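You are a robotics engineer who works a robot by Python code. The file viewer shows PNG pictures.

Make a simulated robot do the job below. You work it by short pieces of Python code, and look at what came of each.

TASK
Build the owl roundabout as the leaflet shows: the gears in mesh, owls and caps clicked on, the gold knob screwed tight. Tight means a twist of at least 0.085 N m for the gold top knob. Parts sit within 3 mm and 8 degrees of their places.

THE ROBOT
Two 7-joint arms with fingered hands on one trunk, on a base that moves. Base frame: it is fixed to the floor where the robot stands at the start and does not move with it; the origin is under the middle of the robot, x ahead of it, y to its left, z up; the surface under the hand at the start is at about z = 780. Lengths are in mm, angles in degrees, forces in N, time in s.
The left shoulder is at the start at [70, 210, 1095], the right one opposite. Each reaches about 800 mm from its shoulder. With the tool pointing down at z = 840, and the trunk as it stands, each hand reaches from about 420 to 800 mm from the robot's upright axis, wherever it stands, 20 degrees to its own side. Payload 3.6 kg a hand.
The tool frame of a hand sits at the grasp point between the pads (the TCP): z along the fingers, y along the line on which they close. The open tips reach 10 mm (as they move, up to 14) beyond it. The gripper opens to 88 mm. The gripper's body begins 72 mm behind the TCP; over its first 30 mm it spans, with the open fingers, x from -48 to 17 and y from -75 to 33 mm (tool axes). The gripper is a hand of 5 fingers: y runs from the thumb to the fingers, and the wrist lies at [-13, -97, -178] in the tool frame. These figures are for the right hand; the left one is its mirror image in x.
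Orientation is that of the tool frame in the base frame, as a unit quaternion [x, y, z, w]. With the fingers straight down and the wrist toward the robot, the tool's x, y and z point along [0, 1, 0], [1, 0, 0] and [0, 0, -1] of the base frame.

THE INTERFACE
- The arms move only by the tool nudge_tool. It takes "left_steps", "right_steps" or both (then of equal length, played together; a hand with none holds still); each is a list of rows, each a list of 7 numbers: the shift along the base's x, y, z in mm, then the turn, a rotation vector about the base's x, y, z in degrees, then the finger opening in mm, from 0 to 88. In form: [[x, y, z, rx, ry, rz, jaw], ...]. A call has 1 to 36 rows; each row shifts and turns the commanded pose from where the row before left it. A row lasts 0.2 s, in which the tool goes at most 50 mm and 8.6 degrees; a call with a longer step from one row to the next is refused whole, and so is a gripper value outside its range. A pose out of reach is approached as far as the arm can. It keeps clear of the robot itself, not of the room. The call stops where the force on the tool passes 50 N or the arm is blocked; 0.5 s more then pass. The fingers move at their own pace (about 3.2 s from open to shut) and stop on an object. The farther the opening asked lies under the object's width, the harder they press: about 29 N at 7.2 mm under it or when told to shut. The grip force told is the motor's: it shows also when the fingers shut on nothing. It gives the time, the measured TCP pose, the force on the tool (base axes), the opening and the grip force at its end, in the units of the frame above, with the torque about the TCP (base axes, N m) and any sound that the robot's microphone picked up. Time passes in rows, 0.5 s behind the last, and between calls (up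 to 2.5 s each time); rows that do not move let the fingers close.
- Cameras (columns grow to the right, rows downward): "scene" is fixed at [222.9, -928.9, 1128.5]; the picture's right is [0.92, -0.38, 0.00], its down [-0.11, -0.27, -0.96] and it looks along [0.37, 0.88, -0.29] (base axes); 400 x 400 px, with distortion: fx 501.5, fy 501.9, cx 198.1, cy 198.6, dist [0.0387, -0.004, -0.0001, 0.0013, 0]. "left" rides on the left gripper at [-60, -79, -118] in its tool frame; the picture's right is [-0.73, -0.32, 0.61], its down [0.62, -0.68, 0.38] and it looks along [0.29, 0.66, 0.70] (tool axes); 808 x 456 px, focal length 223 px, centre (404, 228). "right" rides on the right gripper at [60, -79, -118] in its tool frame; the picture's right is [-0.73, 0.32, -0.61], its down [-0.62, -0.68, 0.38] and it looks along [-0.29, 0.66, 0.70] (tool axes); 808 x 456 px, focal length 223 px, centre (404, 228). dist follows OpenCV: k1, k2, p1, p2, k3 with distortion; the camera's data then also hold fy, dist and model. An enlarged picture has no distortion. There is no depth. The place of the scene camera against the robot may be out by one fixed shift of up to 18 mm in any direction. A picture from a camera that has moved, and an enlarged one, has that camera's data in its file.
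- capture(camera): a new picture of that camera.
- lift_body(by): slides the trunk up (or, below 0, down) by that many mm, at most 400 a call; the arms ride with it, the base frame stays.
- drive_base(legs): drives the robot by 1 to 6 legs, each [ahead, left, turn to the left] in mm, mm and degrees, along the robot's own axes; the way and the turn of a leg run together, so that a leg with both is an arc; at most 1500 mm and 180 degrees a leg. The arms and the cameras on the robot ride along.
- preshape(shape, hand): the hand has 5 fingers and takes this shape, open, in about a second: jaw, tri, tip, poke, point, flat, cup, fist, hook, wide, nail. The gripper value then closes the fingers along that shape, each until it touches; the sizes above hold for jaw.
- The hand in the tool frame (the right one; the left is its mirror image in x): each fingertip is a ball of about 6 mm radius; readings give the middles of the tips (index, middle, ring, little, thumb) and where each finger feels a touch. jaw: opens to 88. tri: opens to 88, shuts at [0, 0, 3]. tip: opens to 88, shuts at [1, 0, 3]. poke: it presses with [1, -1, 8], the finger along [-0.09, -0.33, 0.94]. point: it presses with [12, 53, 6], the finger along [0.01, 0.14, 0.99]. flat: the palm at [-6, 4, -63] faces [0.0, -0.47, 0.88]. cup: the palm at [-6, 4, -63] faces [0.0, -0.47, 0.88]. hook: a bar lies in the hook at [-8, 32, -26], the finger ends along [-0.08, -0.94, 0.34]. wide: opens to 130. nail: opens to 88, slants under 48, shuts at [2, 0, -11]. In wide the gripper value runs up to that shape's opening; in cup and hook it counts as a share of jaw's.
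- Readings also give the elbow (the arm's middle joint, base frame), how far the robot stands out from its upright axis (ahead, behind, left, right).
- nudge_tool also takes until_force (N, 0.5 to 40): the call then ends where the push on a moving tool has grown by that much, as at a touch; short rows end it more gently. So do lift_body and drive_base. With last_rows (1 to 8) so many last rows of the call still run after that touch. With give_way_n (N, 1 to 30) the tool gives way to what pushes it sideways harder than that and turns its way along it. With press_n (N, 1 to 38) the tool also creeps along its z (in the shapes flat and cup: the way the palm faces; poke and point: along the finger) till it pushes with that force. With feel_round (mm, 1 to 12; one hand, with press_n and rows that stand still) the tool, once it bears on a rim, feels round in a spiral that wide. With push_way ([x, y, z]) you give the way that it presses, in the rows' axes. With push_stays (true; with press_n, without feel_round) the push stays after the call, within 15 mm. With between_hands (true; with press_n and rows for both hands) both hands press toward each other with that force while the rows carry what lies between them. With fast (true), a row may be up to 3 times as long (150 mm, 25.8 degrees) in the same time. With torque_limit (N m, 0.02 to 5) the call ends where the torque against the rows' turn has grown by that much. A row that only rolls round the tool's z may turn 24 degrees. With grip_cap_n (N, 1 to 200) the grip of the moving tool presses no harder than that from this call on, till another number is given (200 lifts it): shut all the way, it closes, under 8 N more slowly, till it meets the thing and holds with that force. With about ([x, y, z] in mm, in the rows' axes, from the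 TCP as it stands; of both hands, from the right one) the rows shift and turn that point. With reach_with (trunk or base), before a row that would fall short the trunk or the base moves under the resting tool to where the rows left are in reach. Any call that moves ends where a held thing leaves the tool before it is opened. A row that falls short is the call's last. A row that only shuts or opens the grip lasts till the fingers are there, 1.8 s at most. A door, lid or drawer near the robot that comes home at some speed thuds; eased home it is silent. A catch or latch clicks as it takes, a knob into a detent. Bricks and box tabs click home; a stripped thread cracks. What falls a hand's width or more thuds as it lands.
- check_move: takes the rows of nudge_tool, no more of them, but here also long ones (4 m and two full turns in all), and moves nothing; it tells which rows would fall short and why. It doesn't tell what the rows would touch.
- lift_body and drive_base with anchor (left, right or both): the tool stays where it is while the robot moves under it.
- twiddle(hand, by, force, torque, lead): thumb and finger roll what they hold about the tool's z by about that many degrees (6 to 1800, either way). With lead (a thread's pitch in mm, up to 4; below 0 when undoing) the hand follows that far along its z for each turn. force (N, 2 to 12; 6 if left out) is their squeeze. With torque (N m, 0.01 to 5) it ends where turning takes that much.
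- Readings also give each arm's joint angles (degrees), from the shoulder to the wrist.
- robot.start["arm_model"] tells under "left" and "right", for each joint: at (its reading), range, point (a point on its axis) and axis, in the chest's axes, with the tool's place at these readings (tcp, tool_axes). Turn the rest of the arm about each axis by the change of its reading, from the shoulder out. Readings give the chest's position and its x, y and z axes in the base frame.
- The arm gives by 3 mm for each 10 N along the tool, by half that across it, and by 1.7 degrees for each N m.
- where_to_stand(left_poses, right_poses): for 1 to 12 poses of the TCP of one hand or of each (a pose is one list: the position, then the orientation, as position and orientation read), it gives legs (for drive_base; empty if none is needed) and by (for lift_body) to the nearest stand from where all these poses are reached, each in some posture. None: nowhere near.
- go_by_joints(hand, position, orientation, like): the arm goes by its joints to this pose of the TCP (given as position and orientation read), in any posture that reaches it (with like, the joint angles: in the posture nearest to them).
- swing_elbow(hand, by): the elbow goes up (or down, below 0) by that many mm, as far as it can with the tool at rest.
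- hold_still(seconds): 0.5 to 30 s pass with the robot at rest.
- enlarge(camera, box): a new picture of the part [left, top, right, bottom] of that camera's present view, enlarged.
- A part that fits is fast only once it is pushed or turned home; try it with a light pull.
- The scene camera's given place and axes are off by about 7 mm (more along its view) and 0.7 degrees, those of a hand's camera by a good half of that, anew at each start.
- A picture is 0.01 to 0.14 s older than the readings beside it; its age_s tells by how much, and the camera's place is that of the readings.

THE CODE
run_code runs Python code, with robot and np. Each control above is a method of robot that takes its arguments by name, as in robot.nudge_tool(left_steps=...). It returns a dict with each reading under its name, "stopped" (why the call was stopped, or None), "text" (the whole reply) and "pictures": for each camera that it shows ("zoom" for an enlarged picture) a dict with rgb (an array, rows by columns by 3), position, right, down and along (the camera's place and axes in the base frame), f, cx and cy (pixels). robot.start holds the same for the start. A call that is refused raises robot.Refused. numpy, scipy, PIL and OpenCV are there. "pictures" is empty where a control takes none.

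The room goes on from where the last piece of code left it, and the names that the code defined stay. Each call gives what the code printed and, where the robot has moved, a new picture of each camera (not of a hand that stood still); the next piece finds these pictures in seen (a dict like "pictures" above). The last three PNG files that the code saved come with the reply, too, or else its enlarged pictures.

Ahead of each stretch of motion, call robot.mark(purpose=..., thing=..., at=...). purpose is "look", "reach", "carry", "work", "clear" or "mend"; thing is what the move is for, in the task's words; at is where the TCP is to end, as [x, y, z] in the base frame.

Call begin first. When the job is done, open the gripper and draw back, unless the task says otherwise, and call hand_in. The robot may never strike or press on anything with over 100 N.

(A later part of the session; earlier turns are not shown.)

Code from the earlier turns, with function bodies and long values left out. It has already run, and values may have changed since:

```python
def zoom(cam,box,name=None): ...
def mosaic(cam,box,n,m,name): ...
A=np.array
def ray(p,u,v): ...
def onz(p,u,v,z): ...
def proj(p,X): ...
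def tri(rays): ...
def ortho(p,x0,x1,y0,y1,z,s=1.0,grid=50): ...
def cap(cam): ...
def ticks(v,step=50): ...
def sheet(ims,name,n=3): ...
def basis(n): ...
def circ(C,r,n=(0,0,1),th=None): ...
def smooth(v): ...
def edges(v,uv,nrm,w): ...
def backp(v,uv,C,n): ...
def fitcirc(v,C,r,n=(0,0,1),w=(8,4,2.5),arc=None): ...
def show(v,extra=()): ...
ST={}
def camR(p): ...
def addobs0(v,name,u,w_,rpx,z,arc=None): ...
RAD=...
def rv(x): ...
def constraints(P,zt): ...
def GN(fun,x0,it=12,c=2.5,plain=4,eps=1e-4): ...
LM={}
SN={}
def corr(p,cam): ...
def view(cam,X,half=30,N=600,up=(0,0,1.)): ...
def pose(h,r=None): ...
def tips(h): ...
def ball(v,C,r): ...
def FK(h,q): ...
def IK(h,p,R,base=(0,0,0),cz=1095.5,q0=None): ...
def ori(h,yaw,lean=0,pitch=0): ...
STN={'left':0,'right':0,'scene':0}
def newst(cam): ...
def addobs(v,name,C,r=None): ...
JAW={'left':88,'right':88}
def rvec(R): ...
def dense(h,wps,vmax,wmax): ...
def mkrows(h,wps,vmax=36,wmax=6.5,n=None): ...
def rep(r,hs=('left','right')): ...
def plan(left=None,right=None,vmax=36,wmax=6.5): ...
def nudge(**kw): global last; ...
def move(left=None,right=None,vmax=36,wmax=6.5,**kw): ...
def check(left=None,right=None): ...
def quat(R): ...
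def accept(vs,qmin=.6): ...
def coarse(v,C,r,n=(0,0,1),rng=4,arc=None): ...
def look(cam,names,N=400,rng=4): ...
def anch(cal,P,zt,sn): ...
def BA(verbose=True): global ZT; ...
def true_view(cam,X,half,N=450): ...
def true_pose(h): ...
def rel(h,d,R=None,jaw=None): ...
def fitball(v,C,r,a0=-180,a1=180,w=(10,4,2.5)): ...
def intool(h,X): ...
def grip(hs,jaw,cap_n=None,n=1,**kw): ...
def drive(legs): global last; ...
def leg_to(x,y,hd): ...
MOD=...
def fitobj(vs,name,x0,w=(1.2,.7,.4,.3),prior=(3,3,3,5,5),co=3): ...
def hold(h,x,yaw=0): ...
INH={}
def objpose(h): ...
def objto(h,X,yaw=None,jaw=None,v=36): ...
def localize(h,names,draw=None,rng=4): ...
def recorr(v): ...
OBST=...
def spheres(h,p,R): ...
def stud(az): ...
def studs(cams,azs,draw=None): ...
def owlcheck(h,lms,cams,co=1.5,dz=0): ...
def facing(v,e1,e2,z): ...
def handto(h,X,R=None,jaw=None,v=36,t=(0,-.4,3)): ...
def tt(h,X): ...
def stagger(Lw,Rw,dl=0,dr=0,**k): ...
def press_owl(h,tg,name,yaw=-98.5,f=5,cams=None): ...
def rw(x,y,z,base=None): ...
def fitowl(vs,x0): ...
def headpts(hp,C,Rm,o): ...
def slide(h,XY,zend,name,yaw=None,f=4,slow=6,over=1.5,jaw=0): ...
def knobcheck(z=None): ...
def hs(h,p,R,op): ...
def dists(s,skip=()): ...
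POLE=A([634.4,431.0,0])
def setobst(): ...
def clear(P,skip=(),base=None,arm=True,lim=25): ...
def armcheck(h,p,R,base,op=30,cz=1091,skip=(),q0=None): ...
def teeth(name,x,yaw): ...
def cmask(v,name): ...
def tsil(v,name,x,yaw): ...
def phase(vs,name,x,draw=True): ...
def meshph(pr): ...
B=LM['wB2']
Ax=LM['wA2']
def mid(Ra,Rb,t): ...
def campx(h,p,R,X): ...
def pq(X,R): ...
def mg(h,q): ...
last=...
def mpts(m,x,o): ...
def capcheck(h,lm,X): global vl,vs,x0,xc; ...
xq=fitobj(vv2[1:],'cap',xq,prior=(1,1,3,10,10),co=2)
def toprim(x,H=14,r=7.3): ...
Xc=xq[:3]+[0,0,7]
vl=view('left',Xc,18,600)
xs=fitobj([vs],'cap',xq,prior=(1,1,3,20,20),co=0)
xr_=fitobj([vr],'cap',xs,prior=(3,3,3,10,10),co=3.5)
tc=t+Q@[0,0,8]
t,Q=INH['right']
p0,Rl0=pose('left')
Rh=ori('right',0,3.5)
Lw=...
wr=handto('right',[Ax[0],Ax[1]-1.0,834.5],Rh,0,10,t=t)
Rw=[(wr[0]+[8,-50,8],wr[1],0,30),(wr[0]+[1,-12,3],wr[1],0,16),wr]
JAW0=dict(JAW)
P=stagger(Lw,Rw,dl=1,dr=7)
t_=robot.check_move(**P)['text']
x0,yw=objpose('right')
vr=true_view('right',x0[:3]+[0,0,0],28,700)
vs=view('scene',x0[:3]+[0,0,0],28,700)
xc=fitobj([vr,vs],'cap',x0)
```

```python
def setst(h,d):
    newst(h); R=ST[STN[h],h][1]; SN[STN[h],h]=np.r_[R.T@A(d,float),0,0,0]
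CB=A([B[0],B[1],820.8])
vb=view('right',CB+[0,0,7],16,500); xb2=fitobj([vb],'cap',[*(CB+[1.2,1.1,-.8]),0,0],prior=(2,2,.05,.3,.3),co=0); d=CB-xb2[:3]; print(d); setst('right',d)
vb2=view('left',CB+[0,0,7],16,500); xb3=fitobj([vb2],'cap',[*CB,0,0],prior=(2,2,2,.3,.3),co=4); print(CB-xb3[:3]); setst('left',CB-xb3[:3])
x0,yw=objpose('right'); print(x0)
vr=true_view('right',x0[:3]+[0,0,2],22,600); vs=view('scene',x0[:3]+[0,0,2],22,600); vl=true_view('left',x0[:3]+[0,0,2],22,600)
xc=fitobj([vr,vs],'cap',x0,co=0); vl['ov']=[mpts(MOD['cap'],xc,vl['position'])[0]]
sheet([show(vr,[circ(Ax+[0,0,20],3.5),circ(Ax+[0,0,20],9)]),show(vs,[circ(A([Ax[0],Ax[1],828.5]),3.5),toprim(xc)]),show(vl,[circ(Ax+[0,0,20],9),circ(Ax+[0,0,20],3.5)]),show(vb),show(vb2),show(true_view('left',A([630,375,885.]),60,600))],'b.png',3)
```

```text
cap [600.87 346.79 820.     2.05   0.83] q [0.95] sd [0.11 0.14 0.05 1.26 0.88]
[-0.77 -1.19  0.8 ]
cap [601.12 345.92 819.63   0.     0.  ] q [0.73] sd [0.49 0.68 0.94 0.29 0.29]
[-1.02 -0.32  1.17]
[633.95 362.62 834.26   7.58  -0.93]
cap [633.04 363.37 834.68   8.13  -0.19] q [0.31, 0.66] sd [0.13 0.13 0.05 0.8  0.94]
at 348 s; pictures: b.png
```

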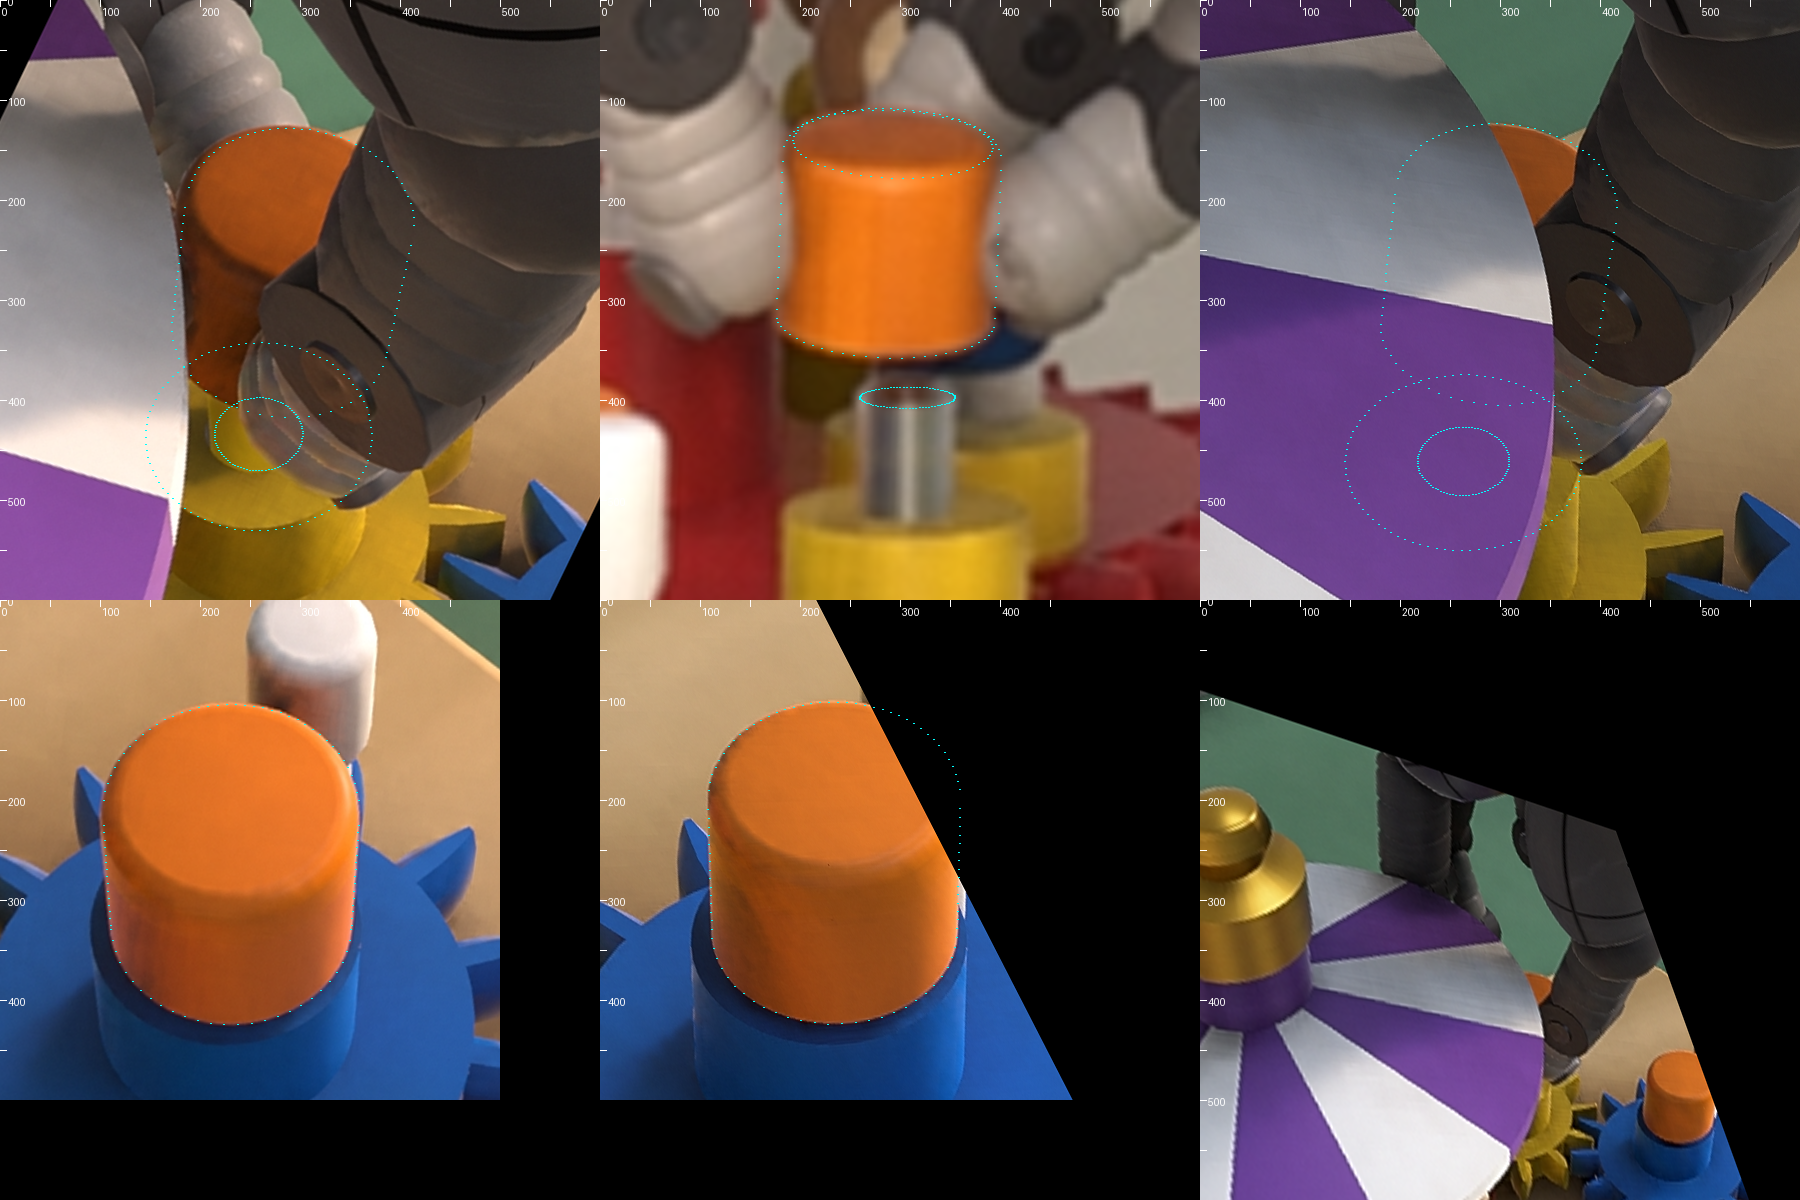

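```python
rows=[[1.8,1.5,-.7,-1.5,0,0,0],[0,0,-2,0,0,0,0],[0,0,-2,0,0,0,0],[0,0,-1.5,0,0,0,0],[0,.15,-1.5,0,0,0,0]]+[[0,.2,-1.6,.5,0,0,0]]*3
P=dict(right_steps=rows); clear(P,lim=15); t_=robot.check_move(**P)['text']; print(t_[:200])
if t_.startswith('every'):
    robot.mark(purpose='carry',thing='orange cap',at=(pose('right')[0]+A(rows)[:,:3].sum(0)).round(1).tolist())
    nudge(**P,until_force=5)
def capA():
    global xc,x0
    for c in ('left','right','scene'): cap(c)
    vb=view('right',CB+[0,0,7],16,500); xb2=fitobj([vb],'cap',[*(CB+[.7,1.1,-.8]),0,0],prior=(2,2,.5,.3,.3),co=3); setst('right',CB-xb2[:3])
    x0,yw=objpose('right'); print('by hand',x0,true_pose('right')[0])
    vr=true_view('right',x0[:3]+[0,0,4],25,600); vs=view('scene',x0[:3]+[0,0,4],25,600)
    xc=fitobj([vr,vs],'cap',x0,co=2,prior=(2,2,2,8,8))
    sheet([show(vr,[circ(Ax+[0,0,20],9)]),show(vs,[circ(Ax+[0,0,20],9),toprim(xc)]),show(true_view('left',A([630,375,875.]),45,600))],'b.png',3)
capA()
```

```text
{('right', 'A'): (-1, 4), ('right', 'owls'): (6, 7), ('right', 'canopy'): (1, 6), ('right', 'yel'): (12, 7), ('right', 'capB'): (14, 7), ('right', 'gear'): (15, 7), ('right', 'blu'): (15, 7)} hands 106 0 end 114 rows 8
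every row is in reach
right fingertips at the last pose, as now bent (base frame): [[640.0, 377.0, 831.0], [646.0, 363.0, 829.0], [631.0, 345.0, 886.0], [630.0, 335.0, 889.0], [624.0, 370.0, 830.0]]
right_touch: [[3.3, 3.6, 0.6], [-5.9, 7.2, 3.2], -, -, [-2.2, -6.7, 2.0]]
right joints allow a turn about the tool's z of: [30.0, -70.0]
right [634.3, 370.5, 832.7] rot [ 3.4  -0.16  0.49] F [-0.2, -2.0, 0.7] T [-0.01, -0.03, -0.01] gap 8.8 grip 6.3
   q [88.0, -8.4, -102.9, 78.8, -128.0, 76.7, -80.6] tips [[6.9, 5.0, 2.2], [-6.9, 10.4, 3.0], [0.3, -11.2, 2.0]]
t 349.8 base [129.2, 181.6, 2.8] chest [132.8, 184.6, 1090.9]
cap [599.84 347.1  820.89   0.01  -0.04] q [1.0] sd [0.16 0.26 0.43 0.29 0.3 ]
by hand [635.26 365.96 822.49   7.33  -0.85] [634.56 369.   832.61]
cap [635.03 365.23 822.99   1.9   -1.08] q [0.19, 0.7] sd [0.13 0.16 0.05 0.71 0.84]
at 350 s; pictures: scene, right, b.png
```

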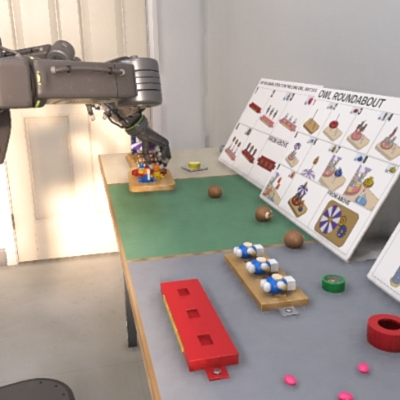

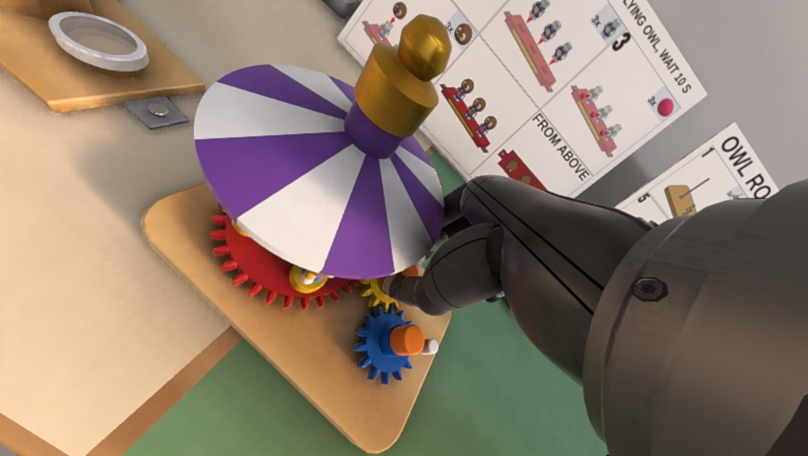

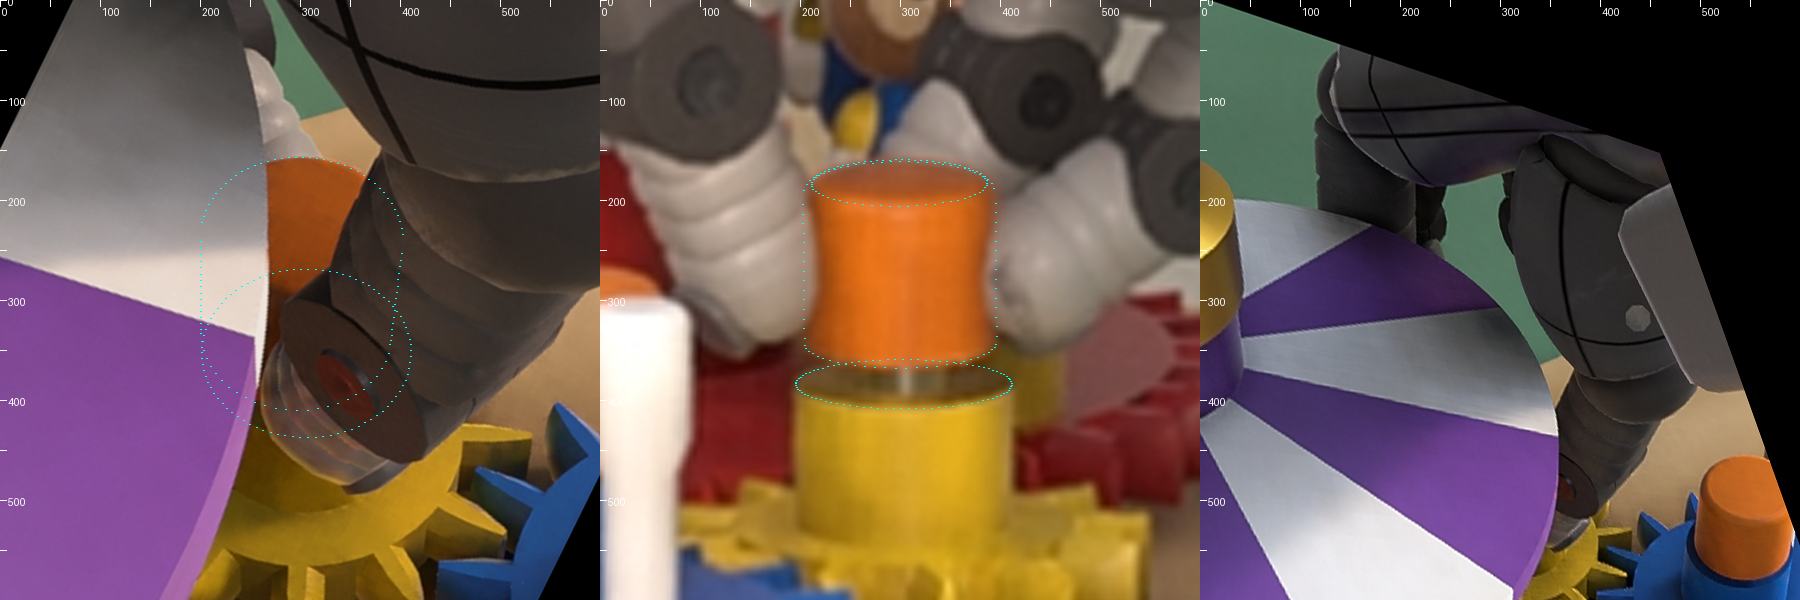

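```python
robot.mark(purpose='work',thing='orange cap',at=[634.3,369.5,827.5])
nudge(right_steps=[[0,-.8,-.8,.6,0,0,0],[0,-.1,-.9,.4,0,0,0]]+[[0,0,-.8,0,0,0,0]]*5,until_force=10,grip_cap_n=11)
capA()
```

```text
right_touch: [[3.3, 1.9, 0.4], [-5.8, 6.4, 2.8], -, -, [-0.5, -6.8, 1.9]]
right joints allow a turn about the tool's z of: [30.0, -70.0]
right [634.3, 369.8, 830.1] rot [ 4.38 -0.65  0.57] F [1.2, 0.6, 6.9] T [-0.02, 0.01, 0.02] gap 9.1 grip 11.0
   q [85.2, -7.2, -100.7, 79.7, -131.7, 77.7, -80.9] tips [[7.1, 2.8, 1.3], [-6.9, 10.4, 3.0], [0.3, -11.2, 2.0]]
t 351.4 base [129.2, 181.7, 2.8] chest [133.0, 184.5, 1091.8]
cap [600.33 346.28 820.88   0.02  -0.05] q [1.0] sd [0.16 0.25 0.42 0.3  0.3 ]
by hand [634.86 366.26 819.85   8.3   -1.33] [634.07 369.12 830.02]
cap [634.78 364.57 821.76   2.45   0.64] q [0.34, 0.7] sd [0.14 0.13 0.05 0.69 0.93]
at 351 s; pictures: scene, b.png
```

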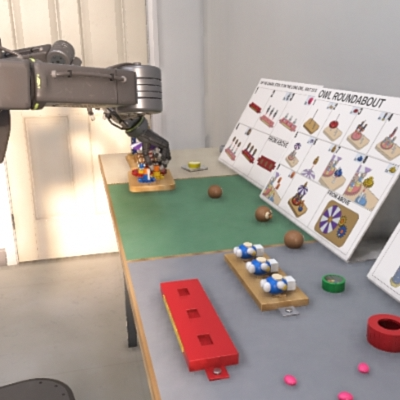

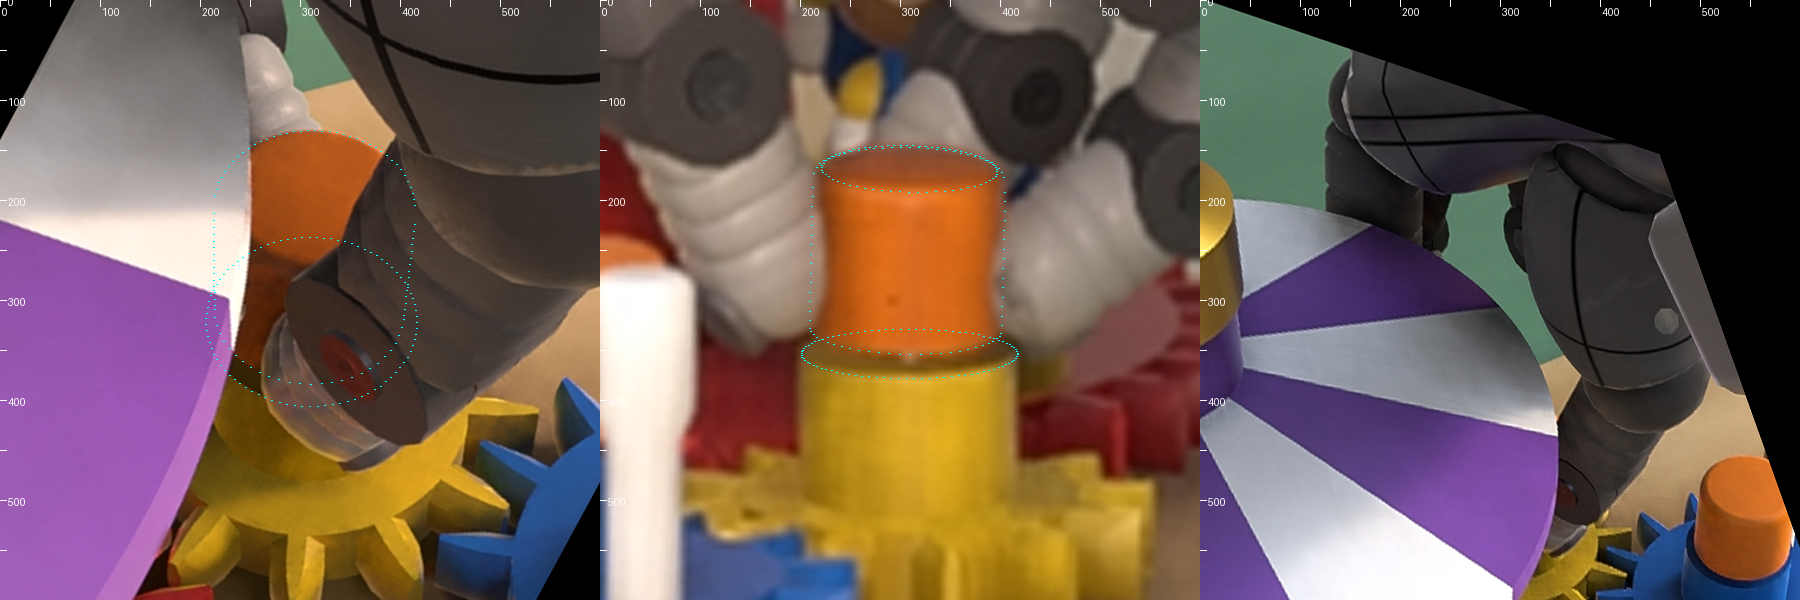

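```python
robot.mark(purpose='work',thing='orange cap',at=[634.3,369.8,827.5])
nudge(right_steps=[[0,0,-.9,0,0,0,0]]*3,until_force=8)
capA()
```

```text
right_touch: [[3.1, 1.5, 0.1], [-5.7, 7.2, 4.3], -, -, [-0.4, -6.2, 1.8]]
right joints allow a turn about the tool's z of: [30.0, -70.0]
right [636.8, 368.2, 829.3] rot [ 4.46 -0.73  0.57] F [1.0, 1.1, 10.3] T [-0.06, -0.04, 0.01] gap 9.2 grip 10.7
   q [85.1, -7.3, -100.8, 79.4, -131.8, 77.4, -81.0] tips [[7.1, 2.8, 1.3], [-7.9, 10.4, 1.9], [0.3, -11.2, 2.0]]
t 352.5 base [129.2, 181.6, 2.8] chest [133.1, 185.3, 1092.0]
cap [599.3  346.72 821.21   0.01  -0.03] q [1.0] sd [0.16 0.25 0.42 0.29 0.28]
by hand [638.4  364.23 818.72   8.38  -1.41] [637.6  367.08 828.89]
cap [636.08 365.7  820.9   12.39   2.81] q [0.24, 0.5] sd [0.17 0.15 0.07 1.08 1.4 ]
at 353 s; pictures: scene, b.png
```

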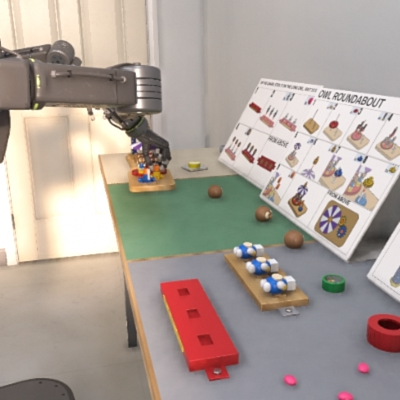

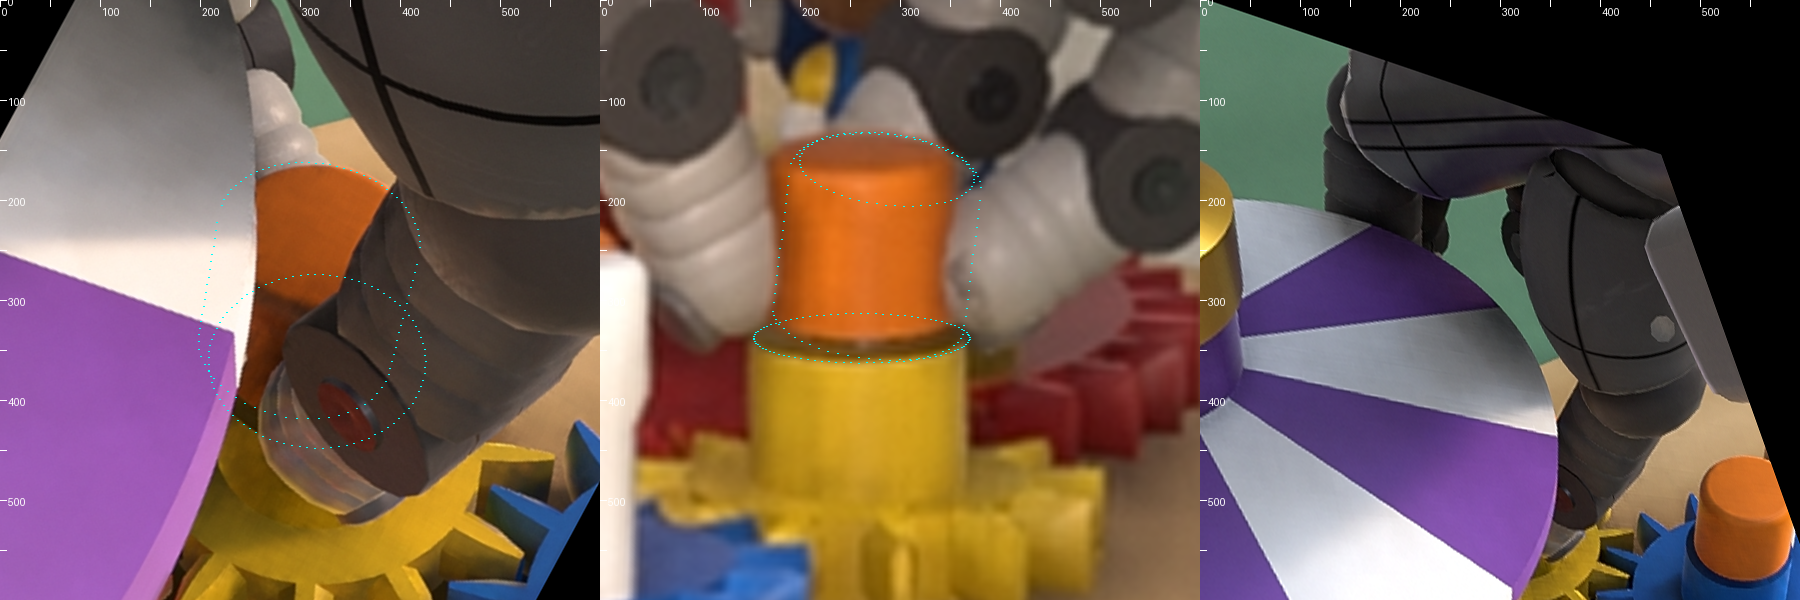

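```python
robot.mark(purpose='work',thing='orange cap',at=[635,369,827])
nudge(right_steps=[[0,0,-1.1,0,0,0,0]]*3,until_force=8,grip_cap_n=14)
def capA():
    global xc
    for c in ('left','right','scene'): cap(c)
    vs=view('scene',Ax+[0,0,24],25,600); xc=fitobj([vs],'cap',[Ax[0],Ax[1],821.2,0,0],prior=(.3,.3,2,2,2),co=0)
    sheet([show(view('right',Ax+[0,0,24],25,600)),show(vs,[circ(Ax+[0,0,20],9)]),show(true_view('left',A([630,375,875.]),45,600))],'b.png',3)
capA()
```

```text
right_touch: [[2.2, 0.4, -0.3], [-7.9, 6.5, 3.6], -, -, [-1.0, -7.1, 2.1]]
right joints allow a turn about the tool's z of: [30.0, -70.0]
right [636.8, 369.5, 828.7] rot [ 4.54 -0.81  0.57] F [2.3, 2.1, 16.6] T [-0.06, -0.04, 0.03] gap 8.8 grip 13.5
   q [85.0, -7.4, -100.9, 79.2, -132.0, 77.2, -81.0] tips [[6.0, 3.3, 0.4], [-8.5, 8.9, 2.0], [1.1, -10.7, 2.0]]
t 353.6 base [129.2, 181.7, 2.8] chest [132.6, 185.4, 1092.0]
cap [635.33 364.2  821.53  -0.51   0.37] q [0.76] sd [0.16 0.3  0.09 0.62 0.71]
at 354 s; pictures: scene, b.png
```

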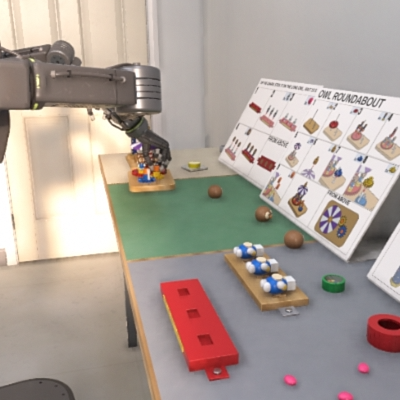

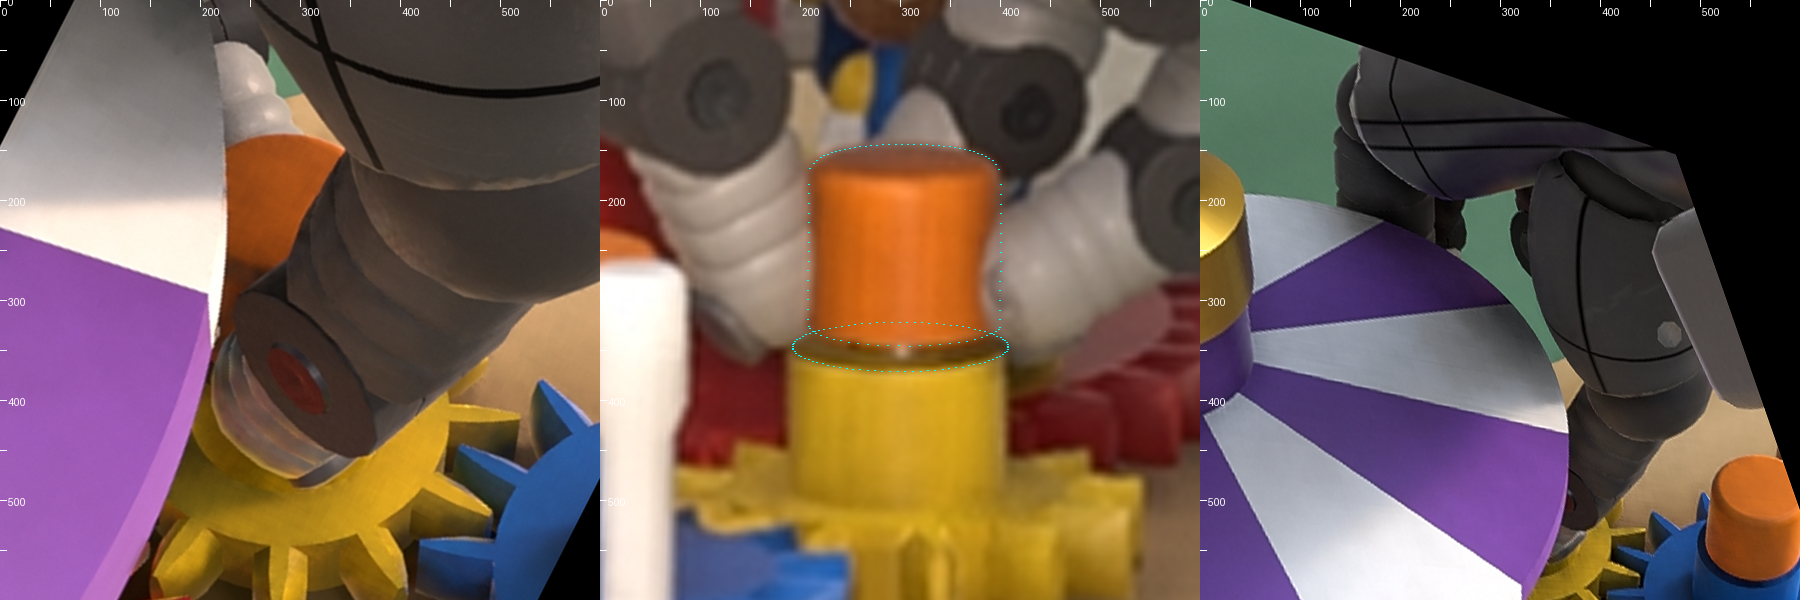

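```python
robot.mark(purpose='work',thing='orange cap',at=[635.5,369,826.5])
nudge(right_steps=[[.3,.3,-.6,-.5,0,1.5,0],[.2,.1,-.9,-.3,0,1.5,0],[0,0,-.9,0,0,0,0]],until_force=8,about=[0,-4.3,-2])
capA()
```

```text
right_touch: [[3.3, 1.2, 0.2], [-7.7, 5.8, 4.5], -, -, [-0.6, -7.5, 1.4]]
right joints allow a turn about the tool's z of: [30.0, -60.0]
right [635.5, 369.5, 827.9] rot [ 3.73 -0.81  3.16] F [1.7, -1.9, 18.6] T [-0.11, -0.12, 0.03] gap 8.6 grip 13.7
   q [85.2, -7.1, -101.3, 79.2, -131.7, 75.7, -83.7] tips [[6.9, 3.7, 0.7], [-9.6, 10.2, 1.7], [2.3, -10.8, 2.4]]
t 354.6 base [129.2, 181.6, 2.8] chest [131.3, 185.0, 1092.6]
cap [635.64 364.2  821.11  -5.89   0.94] q [0.78] sd [0.15 0.3  0.09 0.59 0.67]
at 355 s; pictures: scene, b.png
```

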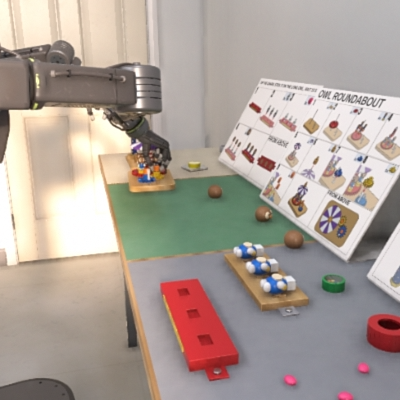

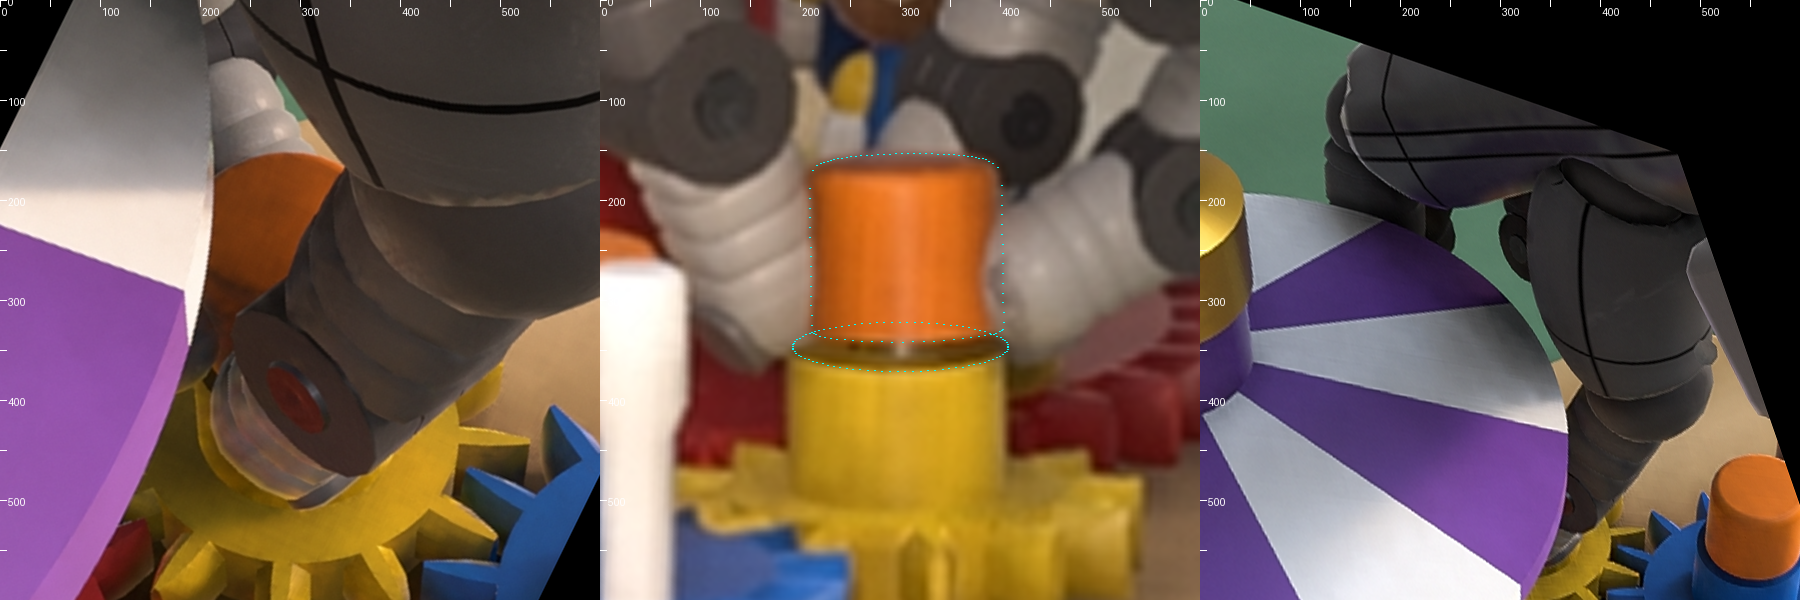

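```python
robot.mark(purpose='mend',thing='orange cap',at=[636,366,834.2])
nudge(right_steps=[[0,0,4,0,0,0,0],[0,0,4,0,0,0,0],[0,0,0,0,0,0,23],[.3,-1.6,4.3,-.5,.3,-1.3,23],[.2,-1.7,4.2,-.5,.3,-1.3,23]])
capA()
def locB():
    vb=view('right',CB+[0,0,7],16,500); xb2=fitobj([vb],'cap',[*(CB+[.3,1.1,0]),0,0],prior=(2,2,.7,.3,.3),co=3); setst('right',CB-xb2[:3]); print('true TCP',true_pose('right')[0],'cap in tool',tt('right',[635.15,364.2,831.5]))
locB()
```

```text
right joints allow a turn about the tool's z of: [30.0, -70.0]
right [635.0, 366.7, 833.8] rot [2.43 0.32 0.73] F [0.8, -0.2, 0.8] T [0.02, -0.03, 0.0] gap 24.1 grip 0.1
   q [86.2, -7.7, -100.5, 78.9, -129.4, 78.8, -83.1] tips [[7.5, 16.4, 3.2], [-7.5, 16.5, 3.2], [1.2, -17.8, 2.3]]
t 357.1 base [129.2, 181.6, 2.8] chest [132.1, 184.7, 1092.0]
cap [634.55 364.21 822.01   0.58  -0.21] q [0.82] sd [0.16 0.3  0.09 0.63 0.81]
cap [599.85 346.36 820.76   0.01  -0.07] q [1.0] sd [0.14 0.22 0.37 0.29 0.32]
true TCP [635.25 365.94 833.84] cap in tool [-1.83 -0.11  2.26]
at 357 s; pictures: scene, right, b.png
```

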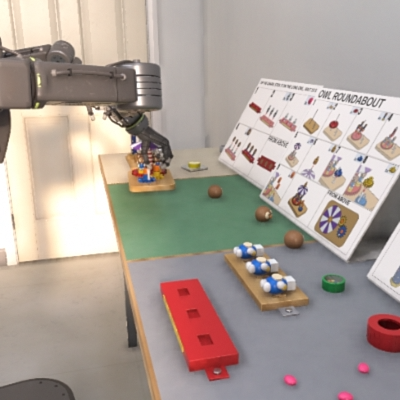

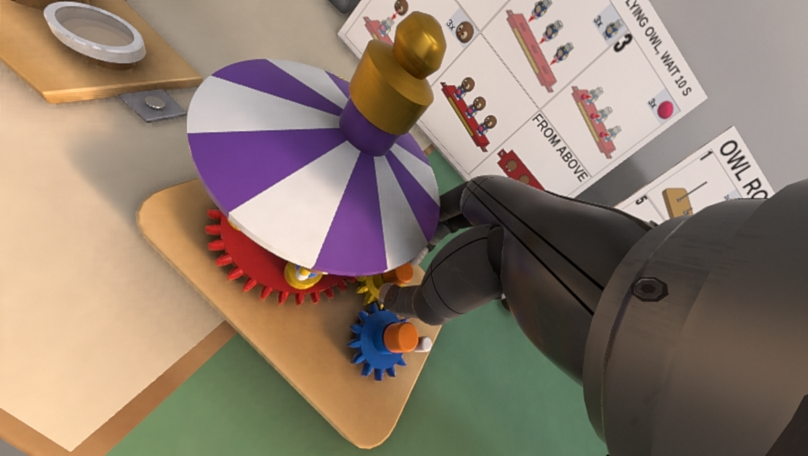

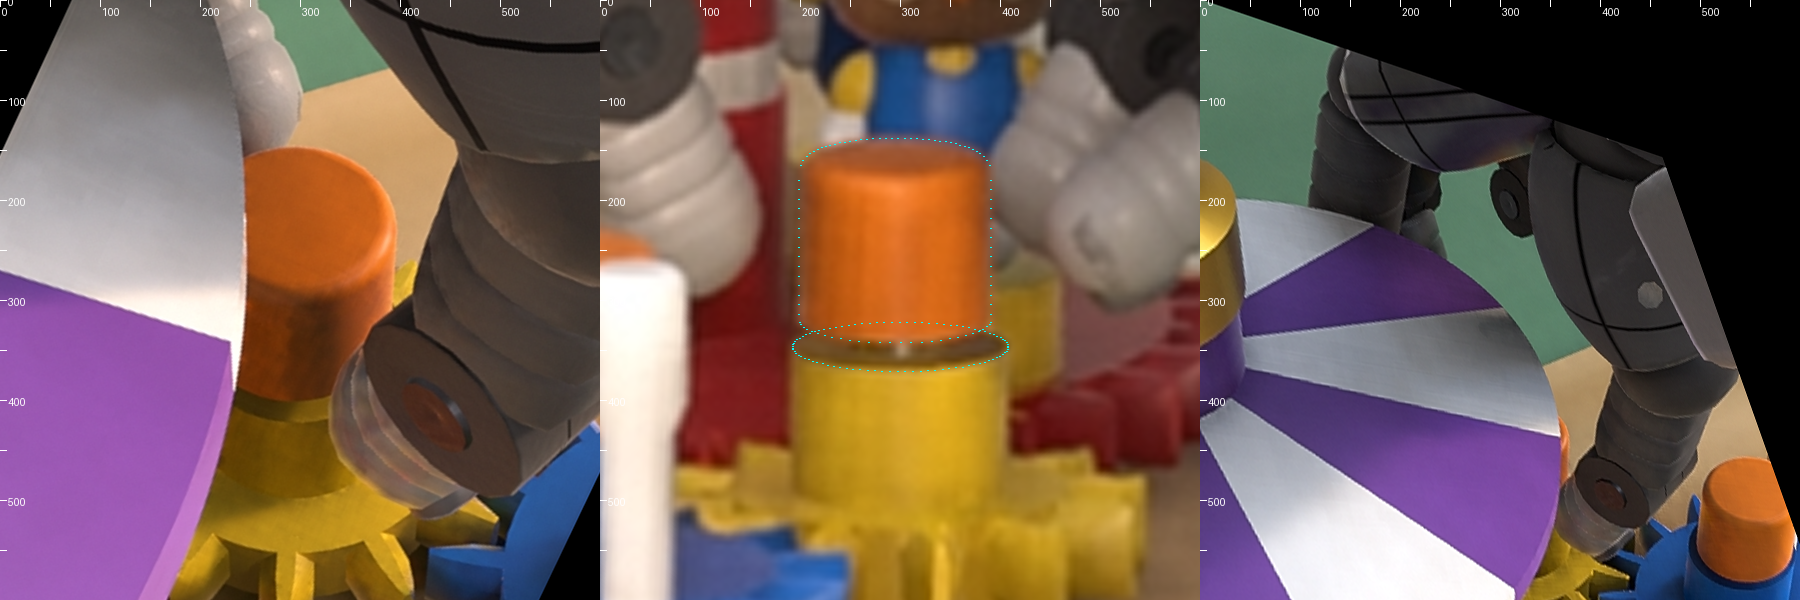

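```python
robot.mark(purpose='work',thing='orange cap',at=[635,365.9,831])
nudge(right_steps=[[0,-.8,.8,0,0,0,23],[0,0,0,0,0,0,0]],grip_cap_n=12)
f=A(last['right_force'])
if np.hypot(*f[:2])<3.5 and last['right_finger_gap']>6:
    nudge(right_steps=[[0,0,-1.5,0,0,0,0]]*6,until_force=16)
capA()
```

```text
right_touch: [[3.6, 7.0, 3.3], [-5.0, 5.6, 3.2], -, -, [0.7, -7.6, 1.3]]
right joints allow a turn about the tool's z of: [30.0, -70.0]
right [635.7, 365.2, 835.2] rot [2.43 0.32 0.73] F [-0.5, 0.2, -0.7] T [0.03, -0.01, -0.01] gap 9.2 grip 12.2
   q [85.6, -7.4, -99.6, 79.1, -130.2, 79.5, -83.7] tips [[7.2, 9.7, 3.2], [-8.6, 7.4, 2.5], [1.4, -11.6, 1.7]]
t 359.0 base [129.2, 181.6, 2.8] chest [132.1, 184.7, 1091.6]
right_touch: [[3.8, 6.1, 1.2], [-5.1, 4.7, 4.1], -, -, [0.0, -8.1, 2.1]]
right joints allow a turn about the tool's z of: [30.0, -60.0]
heard: snap
right [636.1, 365.6, 830.1] rot [2.35 0.08 0.81] F [-1.2, -1.1, 10.2] T [-0.04, 0.01, 0.0] gap 9.5 grip 11.9
   q [85.1, -7.6, -100.1, 78.3, -130.6, 78.8, -83.7] tips [[6.5, 7.5, 3.9], [-8.6, 7.4, 2.5], [-0.1, -12.4, 2.2]]
t 360.7 base [129.2, 181.6, 2.8] chest [132.3, 184.4, 1092.0]
cap [634.94 364.21 820.81   1.88   2.22] q [0.64] sd [0.15 0.29 0.09 0.72 0.87]
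at 361 s; pictures: scene, right, b.png
```

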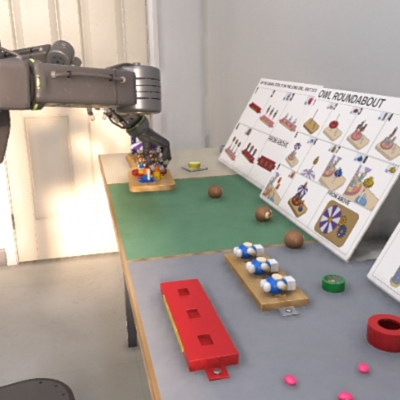

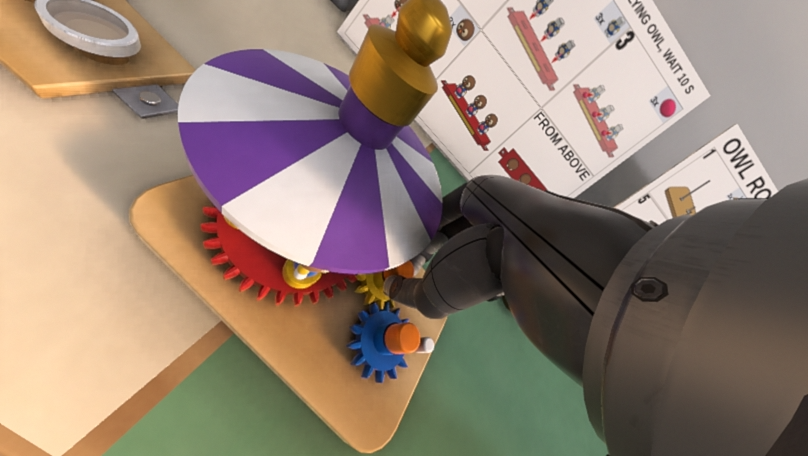

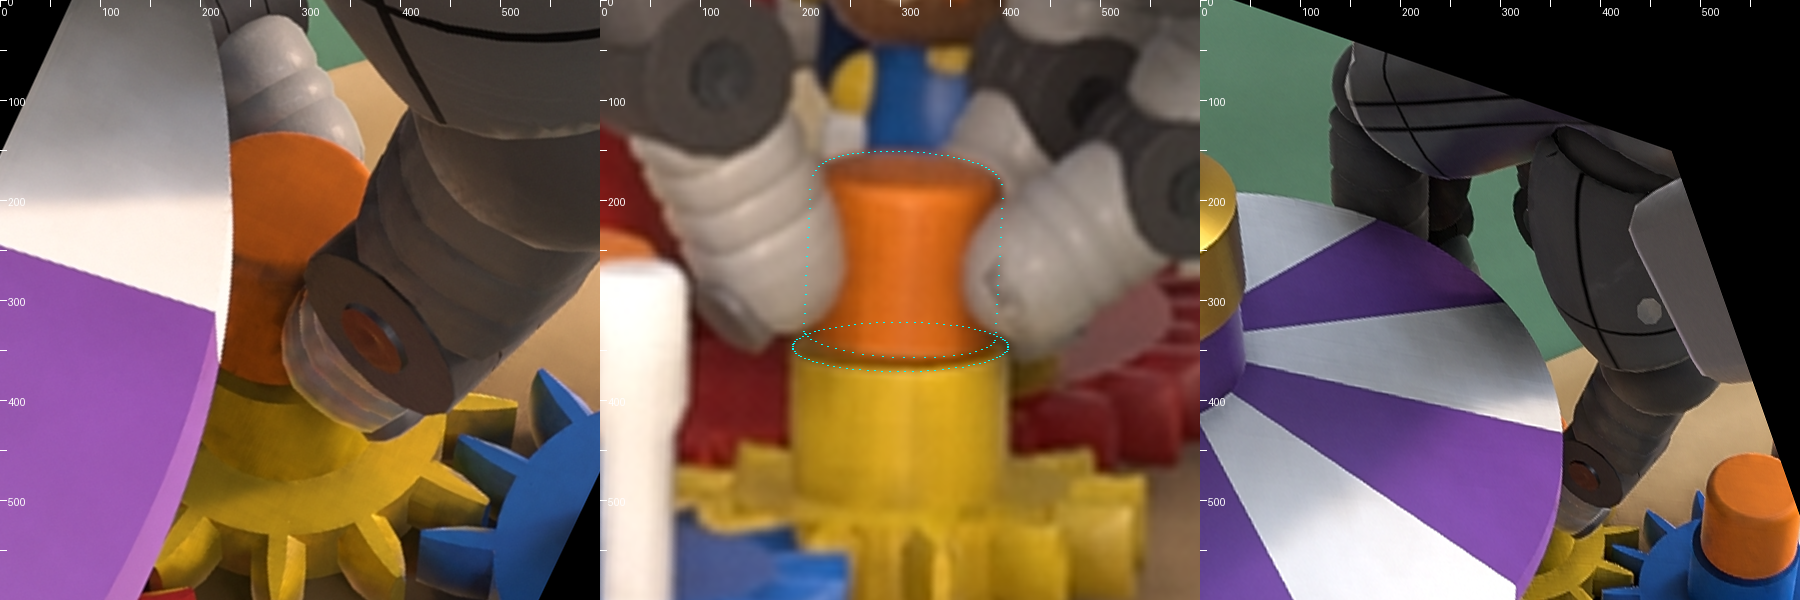

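```python
robot.mark(purpose='work',thing='orange cap',at=[635.5,365.4,833])
nudge(right_steps=[[0,0,2,0,0,0,0]]*2+[[0,0,1.5,0,0,0,0]]*2+[[0]*7]*2)
capA()
```

```text
left_mean force: [-0.05, 0.04, 0.2]
right_mean force: [0.3, -0.99, 0.06]
right_touch: [[4.7, 6.4, 1.7], [-5.3, 6.2, 3.6], -, -, [0.0, -7.6, 1.4]]
right joints allow a turn about the tool's z of: [30.0, -70.0]
right [635.4, 366.3, 832.8] rot [2.27 0.32 0.65] F [0.4, -0.4, 0.4] T [-0.01, -0.05, -0.04] gap 8.8 grip 12.1
   q [85.5, -7.5, -99.8, 79.1, -130.3, 79.4, -83.5] tips [[7.5, 7.9, 2.3], [-8.6, 7.4, 2.5], [-1.4, -12.0, 1.6]]
t 362.7 base [129.2, 181.6, 2.8] chest [132.6, 185.4, 1091.5]
cap [634.83 364.22 821.79   7.07   0.33] q [0.52] sd [0.17 0.3  0.1  0.91 1.12]
at 363 s; pictures: scene, b.png
```

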